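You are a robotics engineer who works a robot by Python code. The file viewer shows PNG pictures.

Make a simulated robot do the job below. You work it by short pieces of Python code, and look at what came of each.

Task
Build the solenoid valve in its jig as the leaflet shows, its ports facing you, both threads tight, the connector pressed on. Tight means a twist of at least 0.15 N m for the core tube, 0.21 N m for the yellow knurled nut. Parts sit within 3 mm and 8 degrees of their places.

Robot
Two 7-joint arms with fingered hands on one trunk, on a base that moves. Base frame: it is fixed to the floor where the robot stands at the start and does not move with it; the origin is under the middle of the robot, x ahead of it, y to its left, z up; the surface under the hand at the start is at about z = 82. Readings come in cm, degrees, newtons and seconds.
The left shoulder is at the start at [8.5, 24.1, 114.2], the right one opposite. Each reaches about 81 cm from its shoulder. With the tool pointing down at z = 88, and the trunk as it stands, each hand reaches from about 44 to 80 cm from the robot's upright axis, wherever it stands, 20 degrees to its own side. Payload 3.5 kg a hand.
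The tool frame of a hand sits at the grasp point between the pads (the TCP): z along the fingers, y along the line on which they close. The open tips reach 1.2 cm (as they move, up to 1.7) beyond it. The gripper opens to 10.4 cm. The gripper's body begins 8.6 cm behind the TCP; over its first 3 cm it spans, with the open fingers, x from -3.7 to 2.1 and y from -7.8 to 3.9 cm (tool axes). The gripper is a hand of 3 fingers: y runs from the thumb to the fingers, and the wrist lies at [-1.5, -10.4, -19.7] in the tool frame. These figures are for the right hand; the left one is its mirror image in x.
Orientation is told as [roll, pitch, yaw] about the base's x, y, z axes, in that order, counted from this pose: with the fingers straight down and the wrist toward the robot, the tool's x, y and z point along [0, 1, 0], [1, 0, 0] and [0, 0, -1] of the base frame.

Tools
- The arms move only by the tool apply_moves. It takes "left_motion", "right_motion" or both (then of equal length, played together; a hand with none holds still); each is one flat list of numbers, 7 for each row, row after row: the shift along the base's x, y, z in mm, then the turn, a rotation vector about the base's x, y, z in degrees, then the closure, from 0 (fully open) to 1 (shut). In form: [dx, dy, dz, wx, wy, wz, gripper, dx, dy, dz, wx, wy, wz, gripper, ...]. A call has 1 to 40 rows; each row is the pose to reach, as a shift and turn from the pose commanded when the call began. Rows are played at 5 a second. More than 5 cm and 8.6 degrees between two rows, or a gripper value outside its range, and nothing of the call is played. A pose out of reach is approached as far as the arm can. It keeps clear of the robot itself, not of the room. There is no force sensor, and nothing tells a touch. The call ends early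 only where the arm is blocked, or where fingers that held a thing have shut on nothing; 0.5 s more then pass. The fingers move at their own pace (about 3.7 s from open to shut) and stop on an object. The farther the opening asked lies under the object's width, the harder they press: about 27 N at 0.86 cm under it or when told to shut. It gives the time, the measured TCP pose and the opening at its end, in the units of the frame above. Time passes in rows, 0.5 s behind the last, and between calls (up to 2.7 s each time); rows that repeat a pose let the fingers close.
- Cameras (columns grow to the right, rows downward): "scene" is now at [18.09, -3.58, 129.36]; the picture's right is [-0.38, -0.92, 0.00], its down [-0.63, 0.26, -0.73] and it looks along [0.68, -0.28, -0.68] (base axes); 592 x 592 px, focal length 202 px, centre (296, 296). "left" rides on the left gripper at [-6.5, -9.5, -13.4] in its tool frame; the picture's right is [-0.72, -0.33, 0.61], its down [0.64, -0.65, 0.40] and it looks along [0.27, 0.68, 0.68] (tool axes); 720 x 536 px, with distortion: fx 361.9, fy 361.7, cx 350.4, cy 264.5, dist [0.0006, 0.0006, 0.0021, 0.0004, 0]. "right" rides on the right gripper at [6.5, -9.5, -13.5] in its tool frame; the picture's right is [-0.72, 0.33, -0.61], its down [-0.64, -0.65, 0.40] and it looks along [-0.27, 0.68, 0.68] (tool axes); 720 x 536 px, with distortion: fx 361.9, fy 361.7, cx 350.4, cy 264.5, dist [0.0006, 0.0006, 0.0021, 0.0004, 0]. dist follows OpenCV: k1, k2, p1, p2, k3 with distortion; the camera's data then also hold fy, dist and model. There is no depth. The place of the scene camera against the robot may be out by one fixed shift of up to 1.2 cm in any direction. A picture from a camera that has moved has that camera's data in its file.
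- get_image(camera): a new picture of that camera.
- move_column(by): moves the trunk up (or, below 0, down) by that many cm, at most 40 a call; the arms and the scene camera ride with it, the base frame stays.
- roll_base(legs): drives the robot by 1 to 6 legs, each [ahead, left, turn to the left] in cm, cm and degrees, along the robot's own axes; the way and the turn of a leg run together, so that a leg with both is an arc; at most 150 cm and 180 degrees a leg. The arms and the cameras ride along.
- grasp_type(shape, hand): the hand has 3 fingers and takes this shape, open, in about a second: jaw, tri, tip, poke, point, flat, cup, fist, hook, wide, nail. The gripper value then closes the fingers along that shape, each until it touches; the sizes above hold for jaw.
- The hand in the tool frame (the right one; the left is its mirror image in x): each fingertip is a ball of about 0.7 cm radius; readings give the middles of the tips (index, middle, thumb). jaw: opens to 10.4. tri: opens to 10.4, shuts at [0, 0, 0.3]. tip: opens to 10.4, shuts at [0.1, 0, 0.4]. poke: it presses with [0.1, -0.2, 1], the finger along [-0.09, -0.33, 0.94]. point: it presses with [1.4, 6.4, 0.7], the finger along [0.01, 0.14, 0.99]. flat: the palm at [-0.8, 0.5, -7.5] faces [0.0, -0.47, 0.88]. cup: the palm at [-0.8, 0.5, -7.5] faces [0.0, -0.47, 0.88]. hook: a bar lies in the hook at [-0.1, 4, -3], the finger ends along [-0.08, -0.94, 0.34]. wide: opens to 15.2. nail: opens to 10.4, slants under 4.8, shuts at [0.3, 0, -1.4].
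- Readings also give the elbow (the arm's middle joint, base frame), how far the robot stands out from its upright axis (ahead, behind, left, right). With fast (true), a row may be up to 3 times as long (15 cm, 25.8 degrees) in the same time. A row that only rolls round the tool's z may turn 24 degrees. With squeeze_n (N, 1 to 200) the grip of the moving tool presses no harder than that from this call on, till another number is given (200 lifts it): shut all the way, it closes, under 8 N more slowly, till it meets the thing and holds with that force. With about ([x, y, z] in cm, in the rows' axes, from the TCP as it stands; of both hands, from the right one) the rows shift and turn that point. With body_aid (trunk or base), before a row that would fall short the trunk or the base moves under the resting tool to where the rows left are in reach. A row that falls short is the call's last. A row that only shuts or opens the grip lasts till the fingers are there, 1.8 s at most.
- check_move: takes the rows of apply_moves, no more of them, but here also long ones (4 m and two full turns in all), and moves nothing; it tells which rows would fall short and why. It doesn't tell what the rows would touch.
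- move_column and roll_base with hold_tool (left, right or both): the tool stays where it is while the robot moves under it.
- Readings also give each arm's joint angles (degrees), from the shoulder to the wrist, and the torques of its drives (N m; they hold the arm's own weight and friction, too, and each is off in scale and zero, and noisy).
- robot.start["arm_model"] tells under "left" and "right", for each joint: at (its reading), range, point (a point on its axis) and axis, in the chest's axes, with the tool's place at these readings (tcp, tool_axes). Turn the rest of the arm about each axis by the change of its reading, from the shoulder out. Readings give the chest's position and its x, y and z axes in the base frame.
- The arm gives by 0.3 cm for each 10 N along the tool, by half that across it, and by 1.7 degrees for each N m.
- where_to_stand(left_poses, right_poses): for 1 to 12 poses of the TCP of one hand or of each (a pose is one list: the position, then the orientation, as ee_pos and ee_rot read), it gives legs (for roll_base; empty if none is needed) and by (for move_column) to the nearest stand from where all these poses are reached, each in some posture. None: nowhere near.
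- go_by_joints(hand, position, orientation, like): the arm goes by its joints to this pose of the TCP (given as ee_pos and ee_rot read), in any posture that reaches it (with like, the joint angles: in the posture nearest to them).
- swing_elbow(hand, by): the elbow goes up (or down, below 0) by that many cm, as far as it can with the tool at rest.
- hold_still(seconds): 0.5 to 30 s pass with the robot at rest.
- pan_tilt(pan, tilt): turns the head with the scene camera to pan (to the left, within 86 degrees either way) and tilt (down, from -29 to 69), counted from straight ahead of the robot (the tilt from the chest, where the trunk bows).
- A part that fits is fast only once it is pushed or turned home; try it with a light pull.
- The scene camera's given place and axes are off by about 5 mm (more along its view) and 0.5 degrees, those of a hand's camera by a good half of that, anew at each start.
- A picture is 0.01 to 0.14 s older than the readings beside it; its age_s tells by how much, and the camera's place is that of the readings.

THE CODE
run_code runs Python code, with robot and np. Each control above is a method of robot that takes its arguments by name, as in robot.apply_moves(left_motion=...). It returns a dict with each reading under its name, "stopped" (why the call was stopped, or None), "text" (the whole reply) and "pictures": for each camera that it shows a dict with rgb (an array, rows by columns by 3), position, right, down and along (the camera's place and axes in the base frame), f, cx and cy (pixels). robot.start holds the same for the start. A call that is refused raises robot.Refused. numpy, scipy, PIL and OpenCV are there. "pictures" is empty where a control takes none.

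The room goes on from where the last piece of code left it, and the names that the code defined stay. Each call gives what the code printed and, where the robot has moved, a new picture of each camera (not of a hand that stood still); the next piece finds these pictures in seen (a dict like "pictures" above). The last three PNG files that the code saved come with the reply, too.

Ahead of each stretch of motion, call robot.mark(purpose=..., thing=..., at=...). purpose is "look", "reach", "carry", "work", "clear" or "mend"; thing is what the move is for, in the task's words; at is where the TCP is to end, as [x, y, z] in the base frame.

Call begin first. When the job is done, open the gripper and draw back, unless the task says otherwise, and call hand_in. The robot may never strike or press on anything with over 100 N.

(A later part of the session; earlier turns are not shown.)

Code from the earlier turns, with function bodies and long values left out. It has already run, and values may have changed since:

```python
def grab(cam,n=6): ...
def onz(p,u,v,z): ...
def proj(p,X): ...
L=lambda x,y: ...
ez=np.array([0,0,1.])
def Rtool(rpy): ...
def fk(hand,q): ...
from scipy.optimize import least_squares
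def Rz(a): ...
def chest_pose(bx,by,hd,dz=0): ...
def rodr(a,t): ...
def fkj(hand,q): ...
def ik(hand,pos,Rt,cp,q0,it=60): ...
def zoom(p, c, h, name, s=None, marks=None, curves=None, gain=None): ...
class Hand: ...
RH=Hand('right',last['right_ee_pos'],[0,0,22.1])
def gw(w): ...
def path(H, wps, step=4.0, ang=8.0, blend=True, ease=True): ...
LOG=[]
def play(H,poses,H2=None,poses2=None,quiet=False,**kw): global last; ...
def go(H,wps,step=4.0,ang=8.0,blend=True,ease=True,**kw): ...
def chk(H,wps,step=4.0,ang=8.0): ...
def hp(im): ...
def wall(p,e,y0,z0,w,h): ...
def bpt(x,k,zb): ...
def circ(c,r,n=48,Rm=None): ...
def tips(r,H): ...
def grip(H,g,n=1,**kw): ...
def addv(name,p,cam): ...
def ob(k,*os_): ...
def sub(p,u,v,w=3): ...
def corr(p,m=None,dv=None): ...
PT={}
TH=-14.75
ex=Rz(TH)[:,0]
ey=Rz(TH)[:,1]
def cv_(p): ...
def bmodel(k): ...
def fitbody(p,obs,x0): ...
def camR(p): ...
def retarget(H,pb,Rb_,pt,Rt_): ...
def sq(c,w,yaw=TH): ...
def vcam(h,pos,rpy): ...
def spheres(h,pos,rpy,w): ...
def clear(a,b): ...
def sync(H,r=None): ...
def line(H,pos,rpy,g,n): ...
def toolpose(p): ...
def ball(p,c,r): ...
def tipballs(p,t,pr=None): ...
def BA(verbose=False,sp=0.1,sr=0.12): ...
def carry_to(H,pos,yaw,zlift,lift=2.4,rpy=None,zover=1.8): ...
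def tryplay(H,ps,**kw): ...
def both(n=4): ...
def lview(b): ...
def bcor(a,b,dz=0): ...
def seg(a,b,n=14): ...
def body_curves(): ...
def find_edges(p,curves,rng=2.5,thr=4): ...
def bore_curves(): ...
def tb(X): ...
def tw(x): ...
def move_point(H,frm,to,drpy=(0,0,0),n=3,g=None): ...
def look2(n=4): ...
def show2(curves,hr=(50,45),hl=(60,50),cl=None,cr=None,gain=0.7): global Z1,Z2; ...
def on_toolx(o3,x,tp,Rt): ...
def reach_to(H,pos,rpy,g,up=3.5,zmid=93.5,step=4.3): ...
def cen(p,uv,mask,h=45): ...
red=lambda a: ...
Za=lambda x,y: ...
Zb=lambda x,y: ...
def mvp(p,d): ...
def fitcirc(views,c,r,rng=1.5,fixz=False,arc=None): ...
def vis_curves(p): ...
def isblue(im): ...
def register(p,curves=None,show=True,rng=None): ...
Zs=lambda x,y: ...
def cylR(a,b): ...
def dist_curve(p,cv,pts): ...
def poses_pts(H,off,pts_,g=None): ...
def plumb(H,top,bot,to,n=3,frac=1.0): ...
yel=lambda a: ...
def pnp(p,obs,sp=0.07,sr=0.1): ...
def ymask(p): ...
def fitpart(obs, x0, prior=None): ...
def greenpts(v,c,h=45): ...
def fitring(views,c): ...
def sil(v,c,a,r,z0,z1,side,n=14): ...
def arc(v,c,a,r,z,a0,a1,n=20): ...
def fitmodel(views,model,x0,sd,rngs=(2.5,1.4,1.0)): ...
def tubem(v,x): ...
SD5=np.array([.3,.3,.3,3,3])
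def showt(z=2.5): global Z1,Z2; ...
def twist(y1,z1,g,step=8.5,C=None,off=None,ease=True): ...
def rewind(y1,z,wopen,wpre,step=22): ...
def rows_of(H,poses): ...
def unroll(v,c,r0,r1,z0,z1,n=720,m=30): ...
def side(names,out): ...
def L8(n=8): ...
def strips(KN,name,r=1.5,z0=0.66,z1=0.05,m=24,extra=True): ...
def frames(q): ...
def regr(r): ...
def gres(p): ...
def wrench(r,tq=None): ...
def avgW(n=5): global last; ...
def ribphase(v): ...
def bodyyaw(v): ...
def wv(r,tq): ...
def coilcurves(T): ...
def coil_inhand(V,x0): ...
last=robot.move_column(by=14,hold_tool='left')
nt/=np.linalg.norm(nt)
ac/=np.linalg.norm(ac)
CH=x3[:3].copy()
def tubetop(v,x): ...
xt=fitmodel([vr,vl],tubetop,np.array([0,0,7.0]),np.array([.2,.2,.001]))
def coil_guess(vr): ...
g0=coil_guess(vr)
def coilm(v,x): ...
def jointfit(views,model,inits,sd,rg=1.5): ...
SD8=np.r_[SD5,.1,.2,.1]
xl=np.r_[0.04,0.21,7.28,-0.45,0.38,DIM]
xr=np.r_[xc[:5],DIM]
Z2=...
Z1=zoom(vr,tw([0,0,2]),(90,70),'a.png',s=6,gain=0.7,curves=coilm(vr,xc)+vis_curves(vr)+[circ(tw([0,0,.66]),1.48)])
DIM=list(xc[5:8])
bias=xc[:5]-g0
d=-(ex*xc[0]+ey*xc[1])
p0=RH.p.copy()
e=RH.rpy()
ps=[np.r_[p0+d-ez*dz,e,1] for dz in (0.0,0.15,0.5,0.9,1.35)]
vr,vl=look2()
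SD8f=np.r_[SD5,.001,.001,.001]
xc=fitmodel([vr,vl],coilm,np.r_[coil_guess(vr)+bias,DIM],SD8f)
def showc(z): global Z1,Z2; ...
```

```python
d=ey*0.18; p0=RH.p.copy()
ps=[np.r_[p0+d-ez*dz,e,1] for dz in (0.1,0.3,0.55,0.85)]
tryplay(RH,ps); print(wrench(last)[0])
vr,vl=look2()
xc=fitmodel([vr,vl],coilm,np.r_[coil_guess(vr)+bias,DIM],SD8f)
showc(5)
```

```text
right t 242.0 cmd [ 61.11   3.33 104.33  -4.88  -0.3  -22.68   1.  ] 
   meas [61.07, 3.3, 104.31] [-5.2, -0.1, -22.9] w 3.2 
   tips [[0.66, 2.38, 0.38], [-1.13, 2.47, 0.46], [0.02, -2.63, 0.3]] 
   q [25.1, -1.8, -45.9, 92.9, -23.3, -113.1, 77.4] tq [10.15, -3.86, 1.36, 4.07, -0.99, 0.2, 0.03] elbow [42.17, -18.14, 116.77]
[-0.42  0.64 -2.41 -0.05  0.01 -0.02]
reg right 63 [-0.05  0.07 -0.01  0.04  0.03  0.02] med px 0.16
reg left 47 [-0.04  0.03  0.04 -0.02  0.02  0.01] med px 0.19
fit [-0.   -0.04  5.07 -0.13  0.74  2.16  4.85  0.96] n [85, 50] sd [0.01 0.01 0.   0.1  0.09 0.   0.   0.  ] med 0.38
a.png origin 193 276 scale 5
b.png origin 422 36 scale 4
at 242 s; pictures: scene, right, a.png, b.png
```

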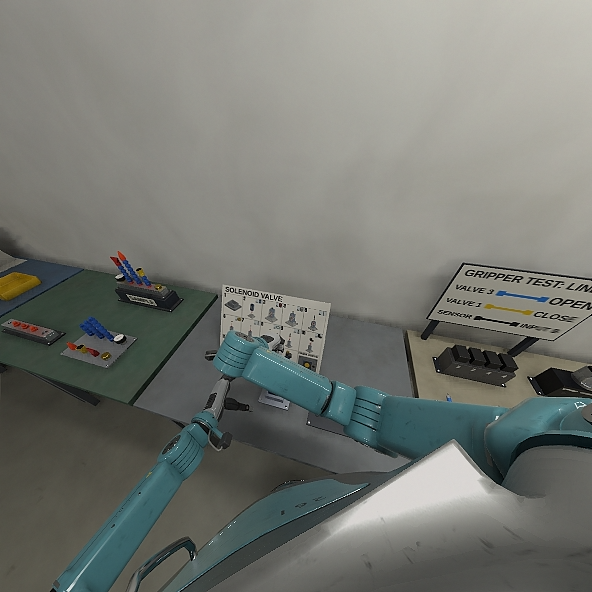

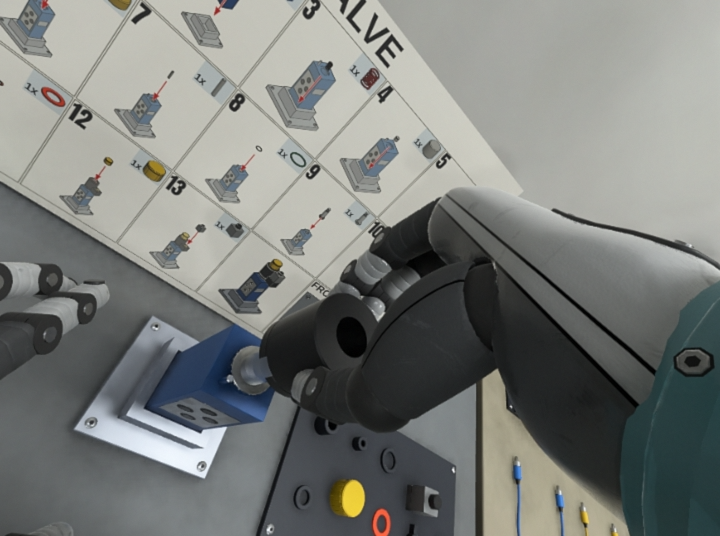

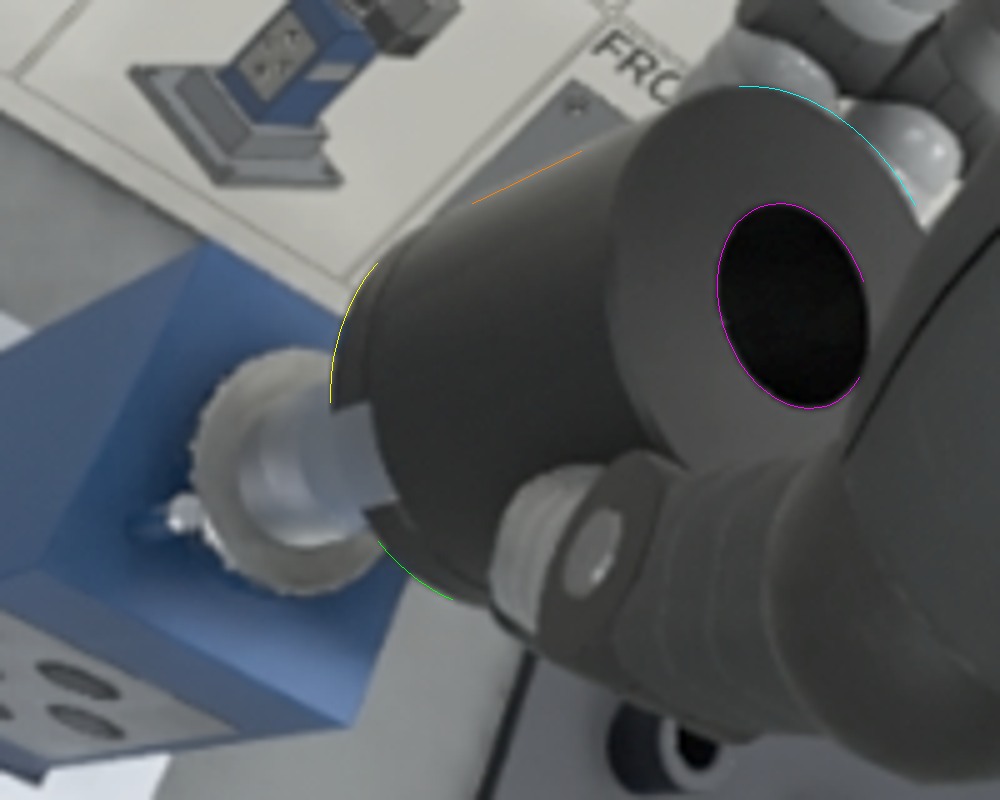

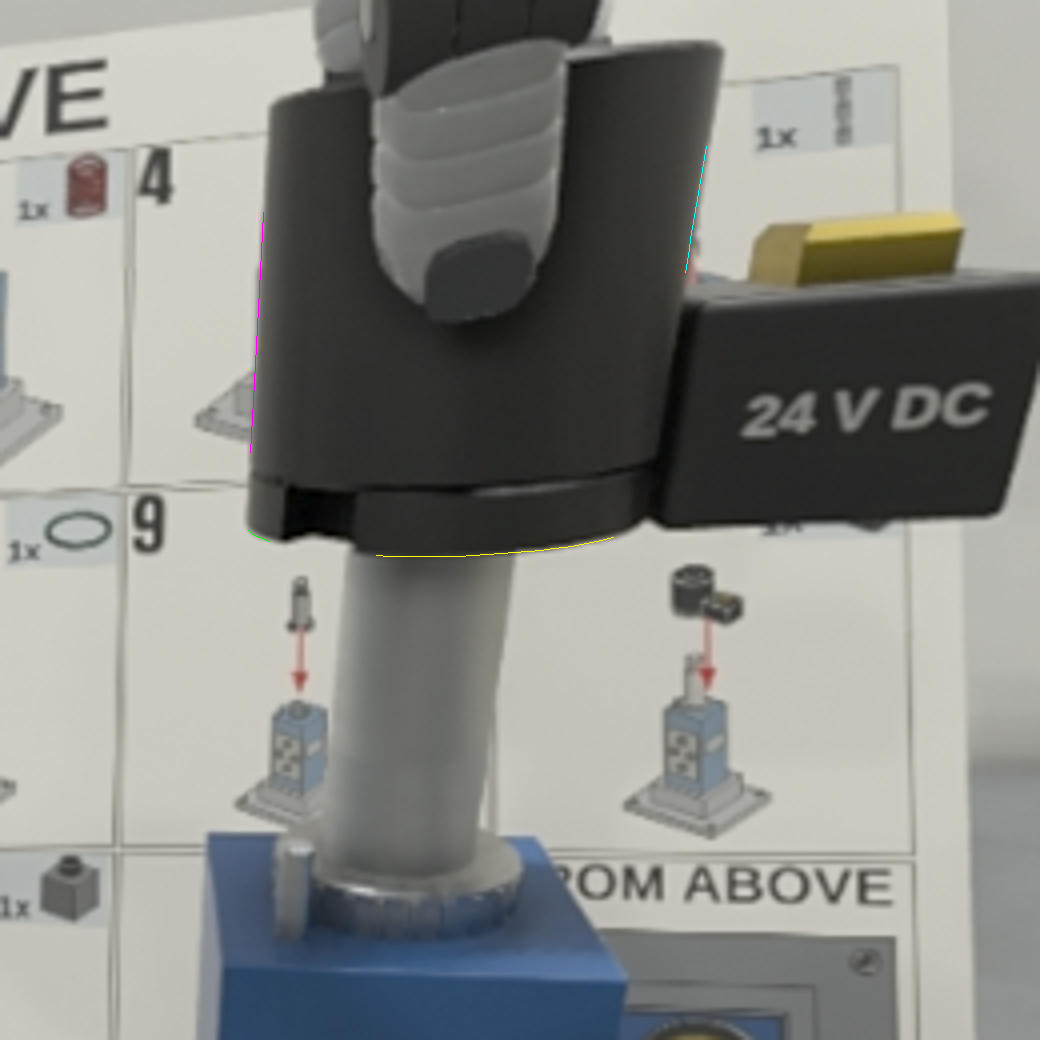

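```python
p0=RH.p.copy(); e2=e+np.array([0.5,0,0])
ps=[np.r_[p0-ez*dz,e2,1] for dz in (0.4,0.9,1.6,2.3,3.0,3.5)]
tryplay(RH,ps); print(wrench(last)[0])
vr,vl=look2()
xc=fitmodel([vr,vl],coilm,np.r_[coil_guess(vr)+bias,DIM],SD8f)
tp,Rt=toolpose(vr); n_=Rt@nt; print('notch dir',np.degrees(np.arctan2(n_[1],n_[0])))
showc(2.5)
```

```text
right t 243.6 cmd [ 61.11   3.33 100.83  -4.38  -0.3  -22.68   1.  ] 
   meas [60.96, 3.36, 100.78] [-4.4, -0.5, -22.9] w 3.22 
   tips [[0.66, 2.38, 0.38], [-1.13, 2.47, 0.46], [0.02, -2.63, 0.3]] 
   q [22.8, -1.6, -46.2, 88.2, -24.0, -106.8, 80.8] tq [10.09, -4.25, 1.22, 4.59, -0.98, 0.29, 0.11] elbow [41.35, -18.46, 116.48]
[ 0.3   0.25 -2.9  -0.04  0.02  0.03]
reg right 51 [-0.08 -0.1   0.02 -0.05  0.06  0.04] med px 0.2
reg left 29 [-0.05  0.02 -0.01  0.01  0.01 -0.01] med px 0.11
fit [-0.01  0.07  1.49  0.77 -1.13  2.16  4.85  0.96] n [65, 51] sd [0.01 0.01 0.01 0.14 0.13 0.   0.   0.  ] med 0.66
notch dir 119.96800904778792
a.png origin 205 273 scale 5
b.png origin 415 85 scale 4
at 244 s; pictures: scene, right, a.png, b.png
```

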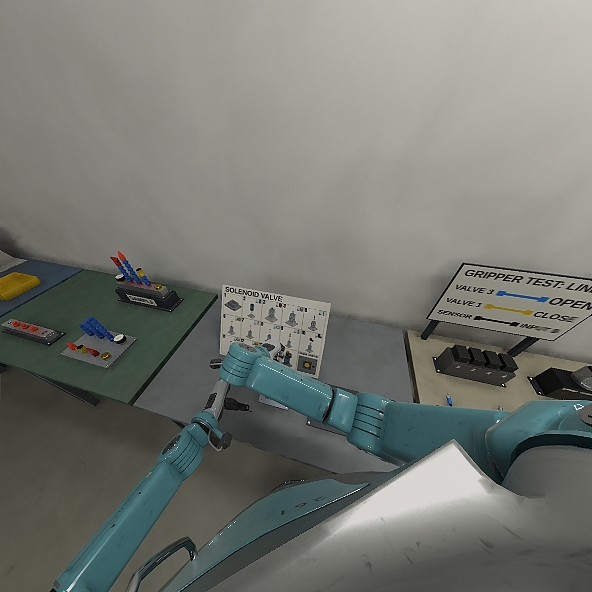

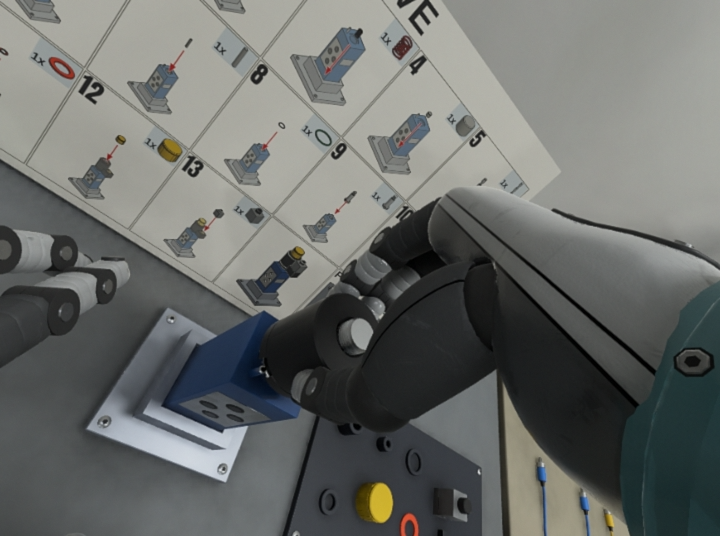

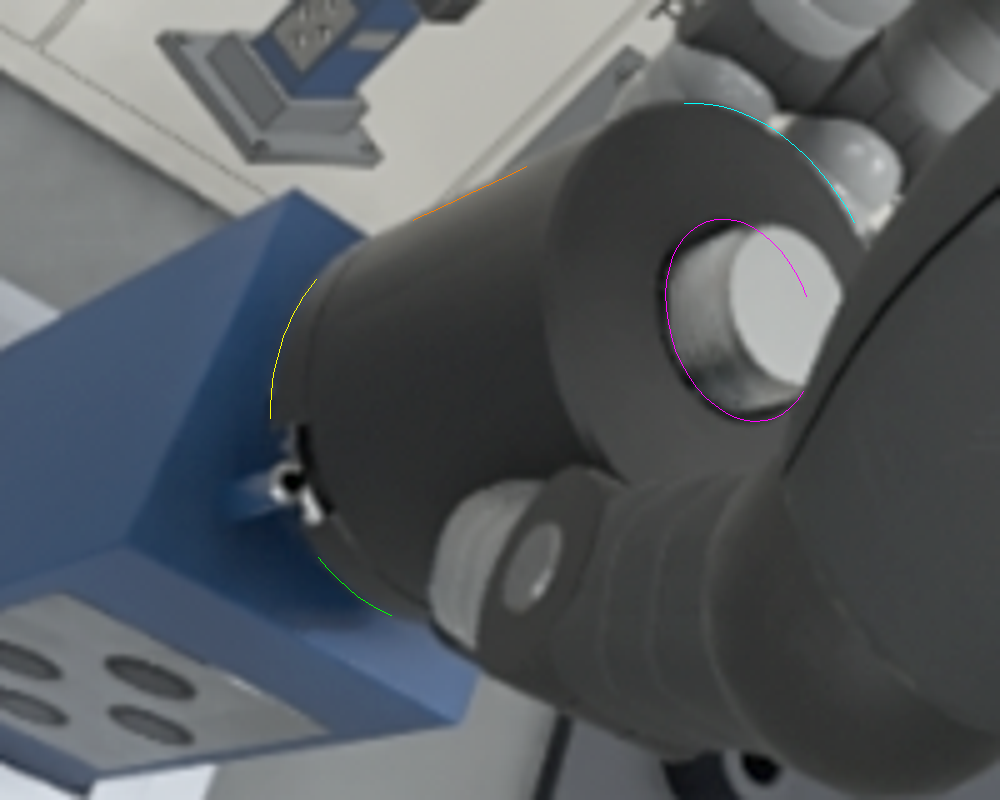

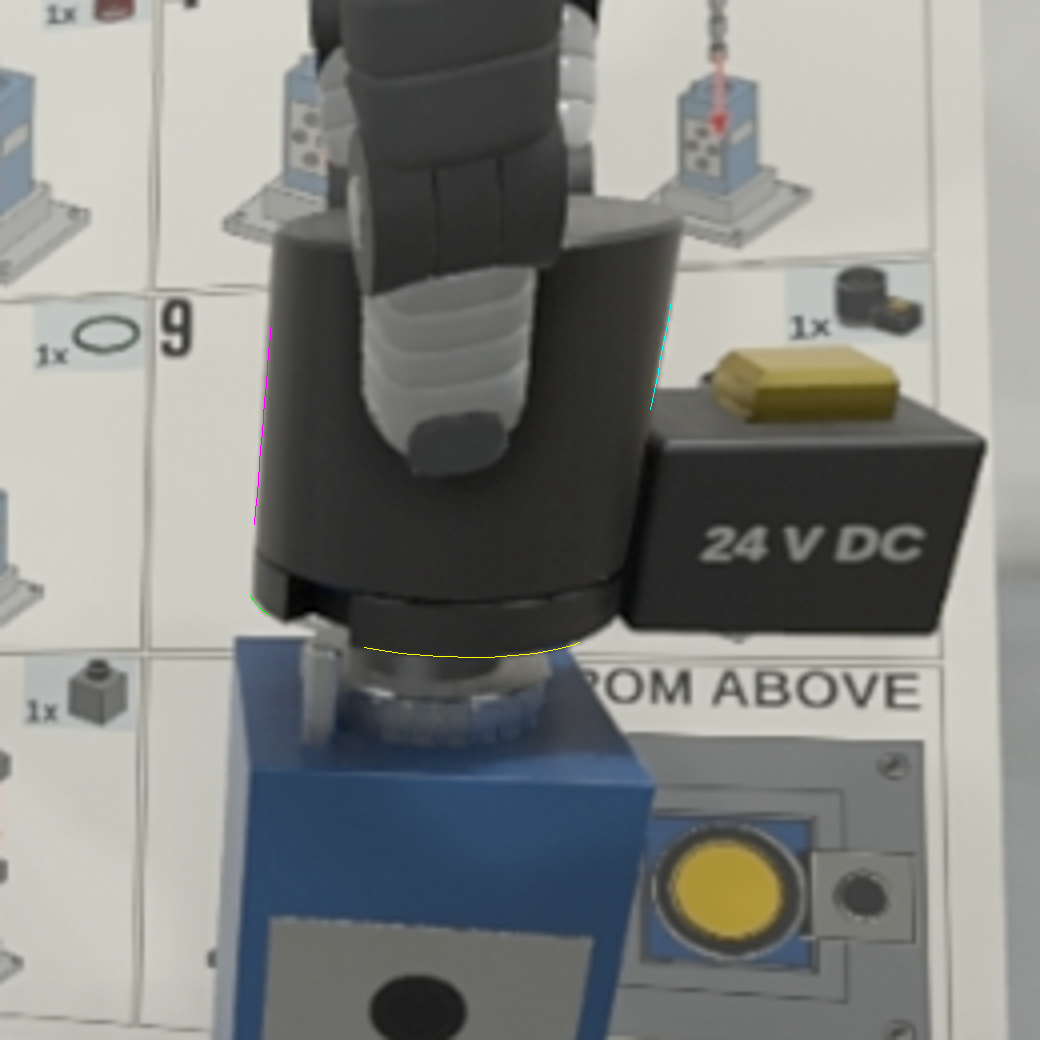

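```python
p0=RH.p.copy(); e2=e+np.array([0.1,0.2,0.3])
ps=[np.r_[p0-ez*dz-ey*0.03,e2,1] for dz in (0.35,0.7,0.95)]
tryplay(RH,ps); print(wrench(last)[0])
vr,vl=look2()
xc=fitmodel([vr,vl],coilm,np.r_[coil_guess(vr)+bias,DIM],SD8f)
if xc[2]<0.8:
    robot.mark(purpose='clear',thing='coil',at=list(RH.p+ez*5))
    g=gw(5.4)
    ps=[np.r_[RH.p,e2,g]]+path(RH,[(RH.p+ez*2.6,e2,g),(RH.p+ez*5.2+np.array([-0.5,-1.5,0]),[-2,0,-15],g)],step=2.2)
    for q in ps: q[6]=g
    tryplay(RH,ps)
    vr,vl=look2()
    xc=fitmodel([vl],coilm,np.r_[0,0,0.66,0,0,DIM],SD8f)
Z1=zoom(vr,tw([0,-1,3]),(110,90),'a.png',s=5,gain=0.7)
Z2=zoom(vl,tw([0,-1,3]),(120,110),'b.png',s=5,gain=0.7,curves=coilm(vl,xc))
```

```text
right t 244.8 cmd [ 61.1    3.31  99.88  -4.78  -0.1  -22.38   1.  ] 
   meas [61.09, 3.35, 99.86] [-5.1, -0.1, -22.4] w 3.18 
   tips [[0.66, 2.38, 0.38], [-1.13, 2.47, 0.46], [-0.01, -2.6, 0.35]] 
   q [22.6, -1.6, -46.1, 86.6, -23.8, -105.4, 80.8] tq [9.38, -3.43, 1.17, 3.99, -0.93, 0.12, 0.02] elbow [41.35, -18.46, 116.48]
[-0.47  0.78 -1.19 -0.04  0.02 -0.04]
reg right 47 [-0.14 -0.04 -0.01 -0.02  0.07  0.02] med px 0.19
reg left 38 [-0.07  0.02 -0.   -0.01  0.02  0.  ] med px 0.19
fit [ 0.03  0.01  0.65  0.71 -0.99  2.16  4.85  0.96] n [70, 50] sd [0.01 0.01 0.01 0.14 0.12 0.   0.   0.  ] med 0.69
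right t 247.2 cmd [ 60.6    1.81 105.08  -2.     0.   -15.     0.48] 
   meas [60.49, 1.77, 105.33] [-2.1, 0.3, -15.3] w 5.39 
   tips [[0.61, 3.37, 0.37], [-1.21, 3.39, 0.39], [-0.01, -3.5, 0.36]] 
   q [21.8, 4.5, -46.1, 103.8, -20.0, -110.4, 72.8] tq [9.1, -3.38, 1.59, 3.14, -0.63, 0.16, 0.05] elbow [41.91, -21.41, 115.88]
reg right 47 [-0.05  0.03 -0.01 -0.    0.05  0.04] med px 0.27
reg left 43 [-0.07  0.02 -0.02 -0.01  0.03  0.01] med px 0.14
fit [-0.1  -0.01  0.71  0.14  0.05  2.16  4.85  0.96] n [46] sd [0.06 0.01 0.02 0.81 0.29 0.   0.   0.  ] med 0.32
a.png origin 154 271 scale 5
b.png origin 426 95 scale 5
at 247 s; pictures: scene, right, a.png, b.png
```

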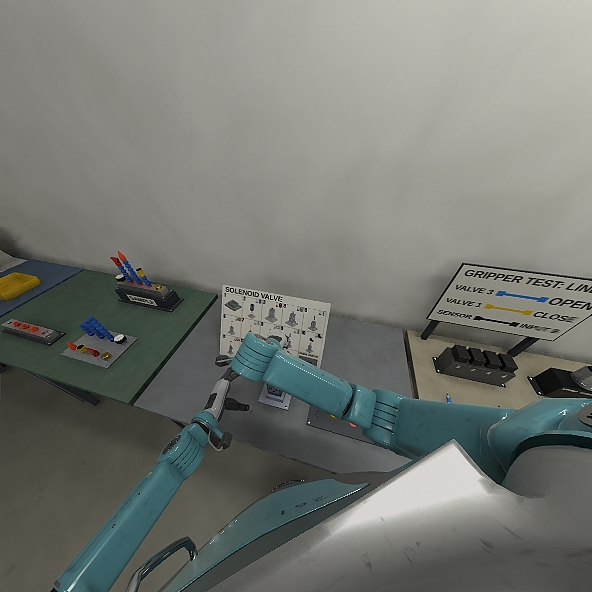

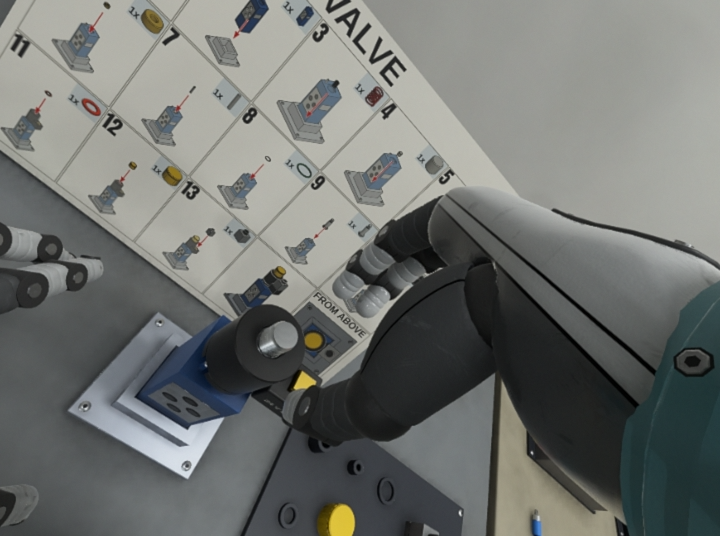

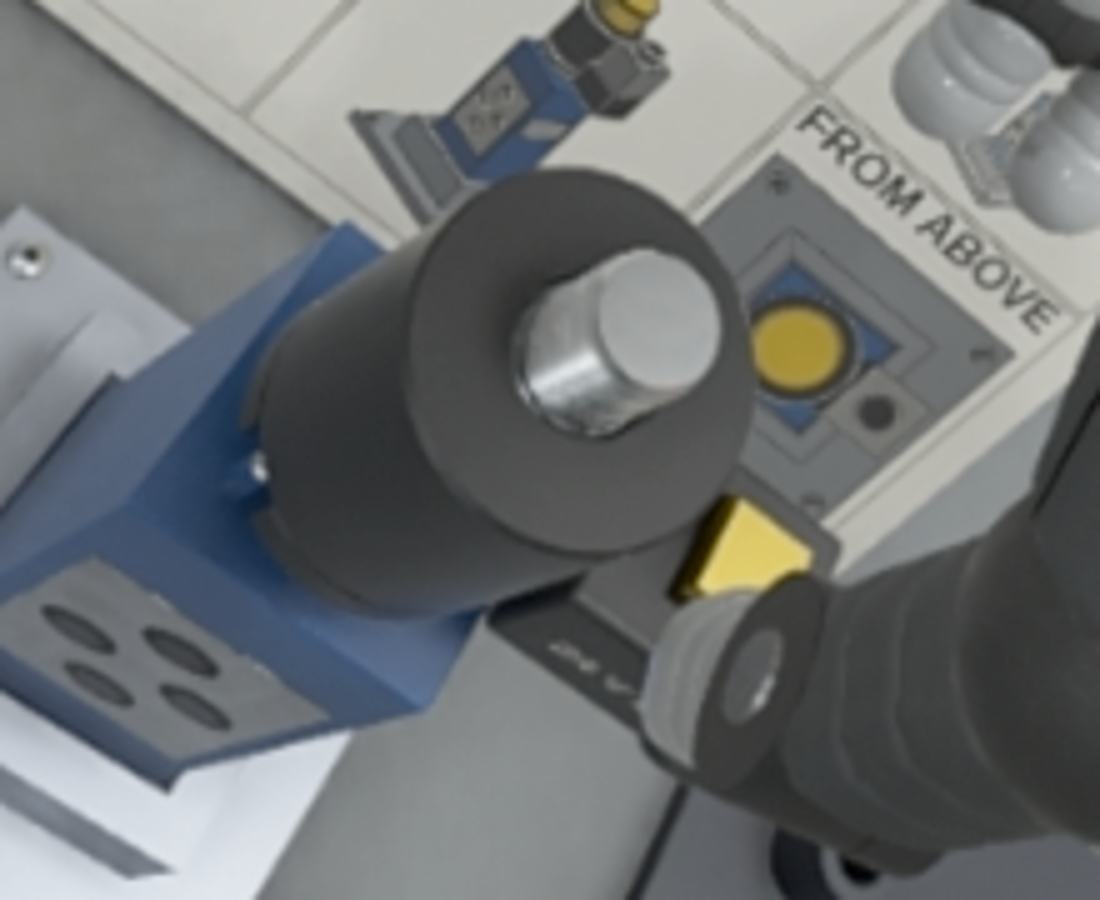

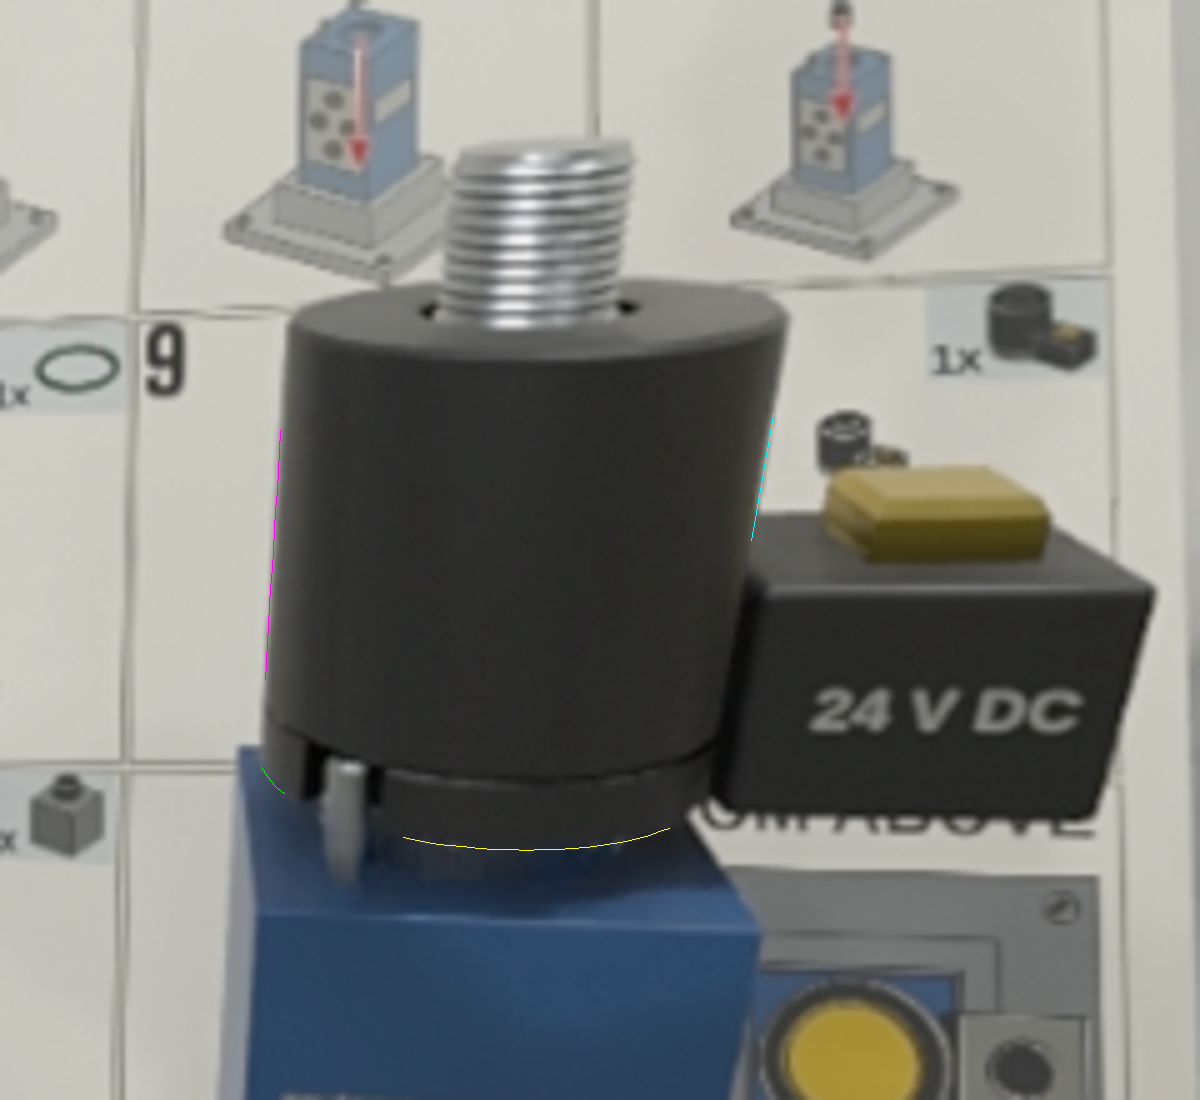

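```python
CV0=(vr,vl)
RW=np.array(PT['red washer'])
vs=[cv_(globals()[k]) for k in ['V26','V27','V28','V30']]
xx,e_=fitcirc(vs,RW+ez*0.05,1.52,rng=2.5); print(xx,e_,fitcirc(vs,RW+ez*0.05,0.87,rng=2.5)); RW[:2]=xx[:2]
rpy=[0,-0.5,12]; e1=np.array(rpy,float); tgt=RW-Rtool(rpy)@np.array([0.22,-0.08,0]); tgt[2]=83.7
robot.mark(purpose='reach',thing='red washer',at=list(tgt-ez*1.5))
g=gw(4.1); e0=RH.rpy(); p0=RH.p
p2=p0+(tgt-p0)*0.4; p2[2]=103.5
p3=p0+(tgt-p0)*0.95; p3[2]=90
ps=path(RH,[(p2,e0+(e1-e0)*.4,g),(p3,e1,g),(tgt+ez*2,e1,g),(tgt,e1,g)],step=4.3)
for q in ps: q[6]=g; print(q.round(1))
r=robot.check_move(right_motion=rows_of(RH,ps)); print(r['text'])
if 'every row' in r['text']:
    last=robot.grasp_type(shape='nail',hand='right'); RH.g=0
    play(RH,ps)
    V36=grab('right',5); addv('V36',V36,'right'); v=cv_(V36)
    Z=zoom(v,RW,(70,60),'a.png',s=8,curves=[circ(RW,1.52)],gain=0.7)
```

```text
[ 51.15 -22.43  82.81   1.42] 0.22 (array([ 51.17, -22.43,  82.79,   0.84]), np.float64(0.17))
[ 59.8  -0.3 104.7  -1.8  -0.  -12.6   0.6]
[ 58.3  -4.3 104.1  -1.5  -0.1  -8.3   0.6]
[ 56.9  -7.9 102.9  -1.2  -0.2  -4.2   0.6]
[ 55.7 -11.  100.5  -0.9  -0.3  -0.6   0.6]
[ 54.6 -13.9  97.6  -0.7  -0.3   2.9   0.6]
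[ 53.5 -16.8  94.7  -0.4  -0.4   6.4   0.6]
[ 52.4 -19.6  91.8  -0.2  -0.5   9.8   0.6]
[ 51.6 -21.7  88.4  -0.   -0.5  11.8   0.6]
[ 51.3 -22.6  85.2   0.   -0.5  12.    0.6]
[ 51.3 -22.6  83.7   0.   -0.5  12.    0.6]
every row is in reach
right fingertips at the last pose, as now bent (base frame): [[54.4, -21.4, 83.4], [54.8, -23.2, 83.4], [47.8, -23.4, 83.4]]
right t 250.6 cmd [ 51.27 -22.63  83.7    0.    -0.5   12.     0.61] 
   meas [51.44, -22.64, 83.41] [0.0, -0.6, 11.8] w 4.21 
   tips [[0.1, 2.66, -1.34], [-0.92, -0.36, -4.66], [0.12, -2.8, -1.49]] 
   q [-17.5, 44.2, -43.4, 99.6, -28.9, -43.9, 88.7] tq [1.42, 4.28, 1.74, 2.38, -0.48, 0.13, 0.02] elbow [32.59, -45.95, 120.76]
a.png origin 251 282 scale 8
at 251 s; pictures: scene, right, a.png
```

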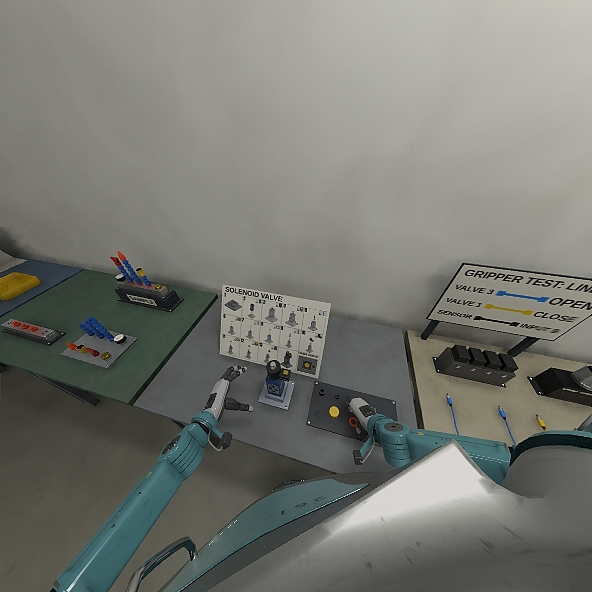

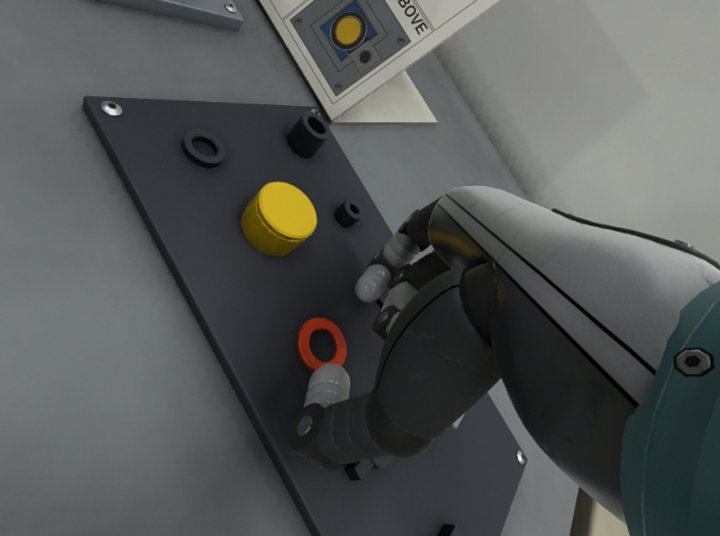

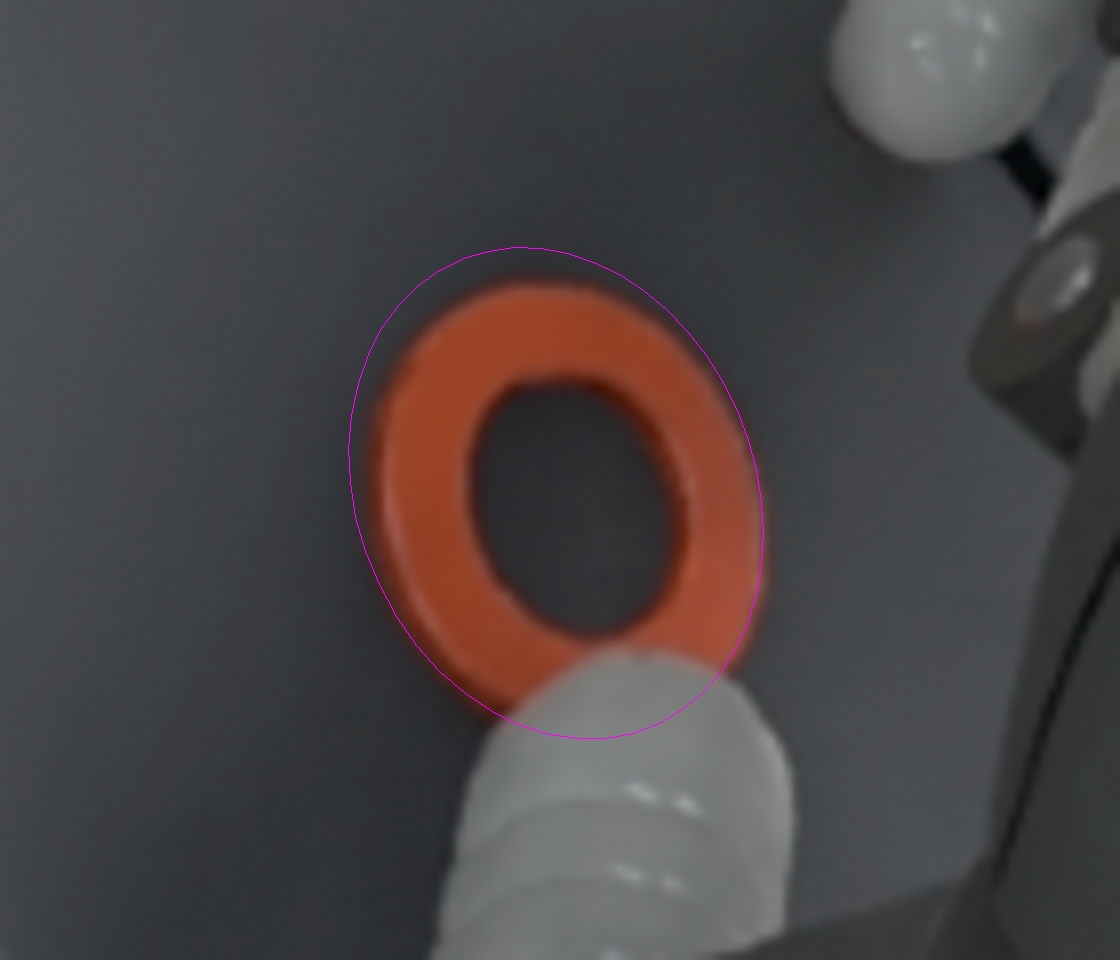

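```python
c=onz(*Z(578,508),82.9); xx,e_=fitcirc([v],c,1.42,rng=2,fixz=True); tp,Rt=toolpose(v); at=(xx[:3]-tp)@Rt; print(xx,tp,at)
print('z offs',[round(r['right_ee_pos'][2]-q[2],2) for n,q,r in LOG[-8:]])
t=RH.p+Rt@np.r_[at[:2]-[0.22,-0.08],0]; t[2]=82.15
play(RH,line(RH,t,None,gw(3.7),3)); print(wrench(last)[0])
grip(RH,1.0,1,squeeze_n=5)
robot.mark(purpose='carry',thing='red washer',at=[61.2,3.2,100.5])
play(RH,line(RH,RH.p+ez*2.4,None,None,3))
V37=grab('right',5); addv('V37',V37,'right'); v=cv_(V37); tp,Rt=toolpose(v)
c=tp+Rt@np.array([0.25,-0.08,-0.8])
Z=zoom(v,c,(70,60),'a.png',s=8,curves=[circ(c,1.42)],gain=0.7)
```

```text
[ 51.15 -22.58  82.9    1.4 ] [ 51.45 -22.74  83.45] [ 0.21 -0.27  0.55]
z offs [np.float64(0.19), np.float64(0.05), np.float64(-0.1), np.float64(-0.02), np.float64(-0.05), np.float64(-0.02), np.float64(0.25), np.float64(-0.29)]
right t 251.6 cmd [ 51.09 -22.68  82.15   0.    -0.5   12.     0.64] 
   meas [51.04, -22.79, 82.1] [0.0, -0.6, 11.8] w 3.68 
   tips [[0.13, 2.51, -1.37], [-0.92, -0.36, -4.66], [0.06, -2.61, -1.59]] 
   q [-17.6, 42.2, -43.3, 96.0, -31.2, -41.9, 89.9] tq [0.68, 5.04, 1.62, 2.61, -0.41, 0.02, -0.02] elbow [32.2, -45.41, 120.43]
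[-0.6  -0.92 -1.54  0.01  0.01 -0.03]
right t 253.1 cmd [ 51.09 -22.68  82.15   0.    -0.5   12.     1.  ] 
   meas [51.04, -22.79, 82.14] [0.0, -0.6, 11.8] w 2.07 
   tips [[0.31, 1.64, -1.37], [-0.94, -0.34, -5.14], [0.18, -1.99, -1.48]] 
   q [-17.6, 42.2, -43.3, 96.2, -31.2, -41.9, 89.9] tq [0.64, 4.92, 1.47, 2.55, -0.25, 0.02, -0.01] elbow [32.2, -45.41, 120.43]
right t 254.1 cmd [ 51.09 -22.68  84.55   0.    -0.5   12.     1.  ] 
   meas [50.84, -22.79, 84.55] [0.0, -0.6, 11.8] w 2.03 
   tips [[0.31, 1.64, -1.37], [-0.91, -0.27, -5.6], [0.19, -1.97, -1.37]] 
   q [-18.2, 45.9, -44.1, 102.4, -28.8, -45.7, 89.5] tq [1.47, 4.94, 1.71, 3.04, -0.36, 0.02, -0.02] elbow [32.8, -46.62, 121.57]
a.png origin 270 273 scale 8
at 254 s; pictures: scene, right, a.png
```

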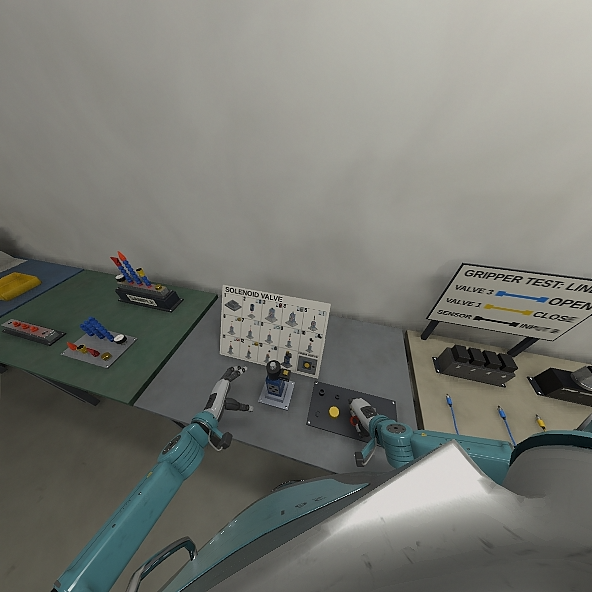

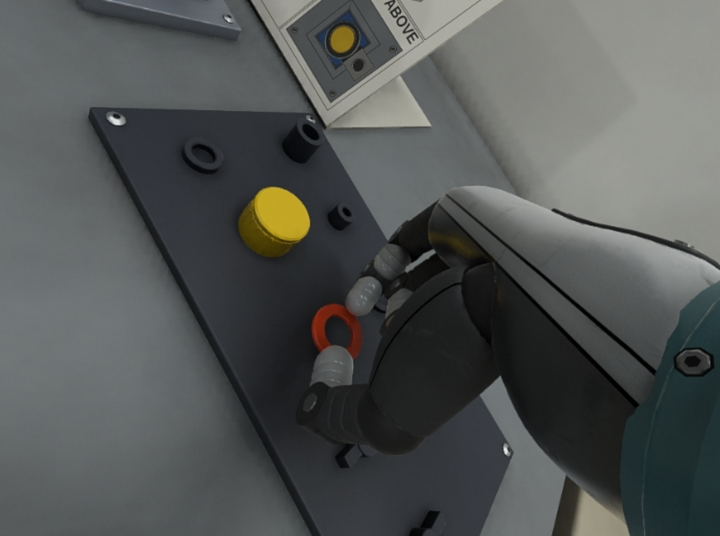

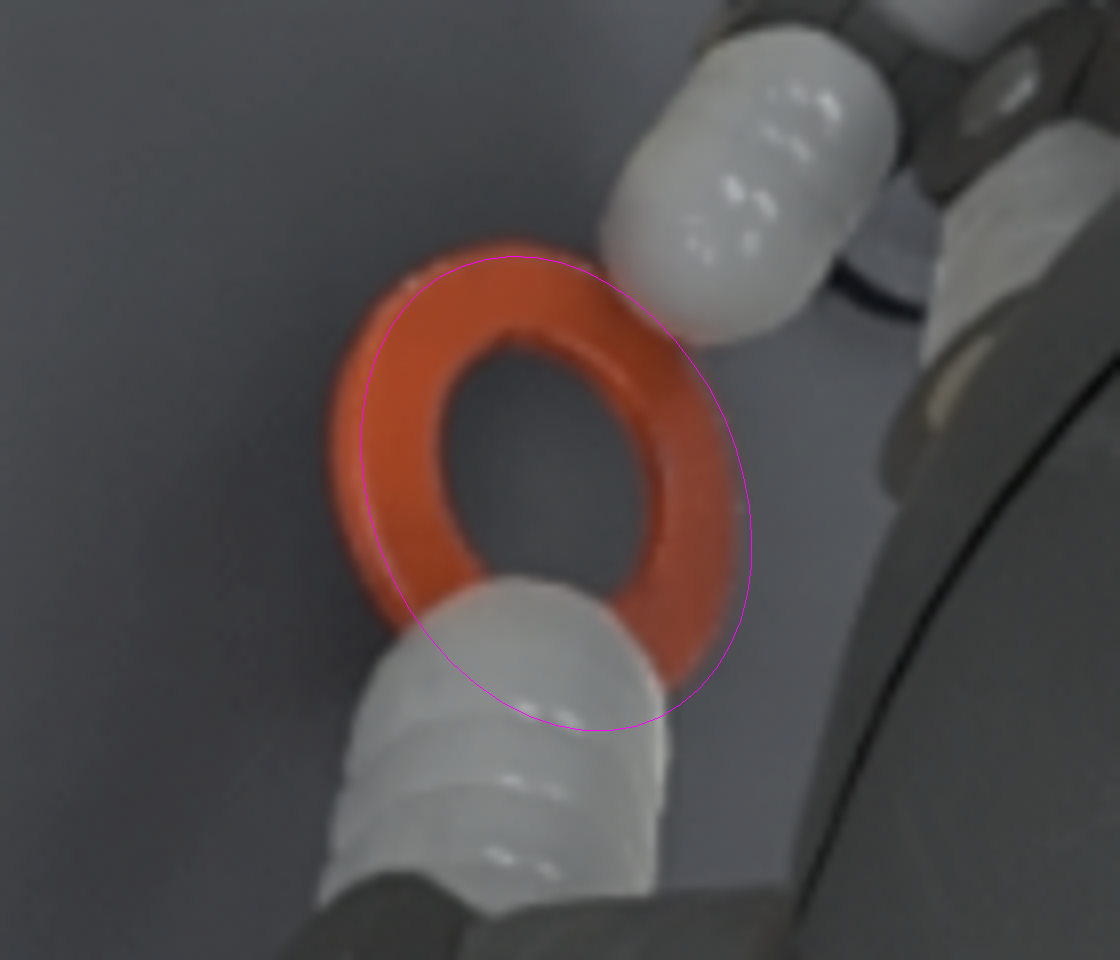

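```python
e1=np.array([0,-0.5,50.]); tgt=np.array([60.96,3.22,0])-Rtool(e1)@np.array([0.4,-0.08,0]); tgt[2]=102.3; e0=RH.rpy(); p0=RH.p
p1=p0+(tgt-p0)*0.06; p1[2]=90
p2=p0+(tgt-p0)*0.6; p2[2]=103.3
ps=path(RH,[(p1,e0+(e1-e0)*.15,None),(p2,e0+(e1-e0)*.75,None),(tgt+ez*1.3,e1,None),(tgt,e1,None)],step=4.0)
for q in ps: print(q.round(1))
tryplay(RH,ps)
vr,vl=look2(); tp,Rt=toolpose(vr); c=tp+Rt@np.array([0.4,-0.08,-0.8]); print(tb(c))
show2([circ(c,1.42),circ(tw([0,0,7.0]),0.73)],hr=(55,50),hl=(60,50))
```

```text
[ 51.3 -22.1  86.6   0.   -0.5  14.2   1. ]
[ 51.9 -20.6  90.1   0.   -0.5  18.2   1. ]
[ 52.9 -18.1  92.9   0.   -0.5  22.6   1. ]
[ 54.  -15.4  95.5   0.   -0.5  27.1   1. ]
[ 55.1 -12.7  98.1   0.   -0.5  31.6   1. ]
[ 56.1 -10.  100.7   0.   -0.5  36.    1. ]
[ 57.3  -7.1 102.8   0.   -0.5  40.3   1. ]
[ 58.7  -3.6 103.4   0.   -0.5  43.9   1. ]
[ 60.1   0.  103.5   0.   -0.5  47.2   1. ]
[ 61.2   2.6 103.2   0.   -0.5  49.6   1. ]
[ 61.3   3.  102.3   0.   -0.5  50.    1. ]
right t 257.0 cmd [ 61.32   3.02 102.3    0.    -0.5   50.     1.  ] 
   meas [61.21, 2.87, 102.42] [-0.2, -0.4, 50.0] w 2.03 
   tips [[0.31, 1.64, -1.37], [-0.91, -0.27, -5.6], [0.19, -1.97, -1.37]] 
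   q [29.4, 31.5, -56.1, 108.4, 21.7, -65.0, 32.6] tq [9.56, 1.38, 3.68, 2.58, -0.23, 0.64, -0.01] elbow [48.51, -33.0, 120.7]
reg right 33 [ 0.34 -0.12  0.09 -0.06 -0.18 -0.04] med px 0.21
reg left 44 [-0.06  0.03  0.   -0.01  0.02  0.01] med px 0.11
[ 0.53 -0.2   7.78]
a.png origin 283 281 scale 10
b.png origin 478 53 scale 10
at 257 s; pictures: scene, right, a.png, b.png
```

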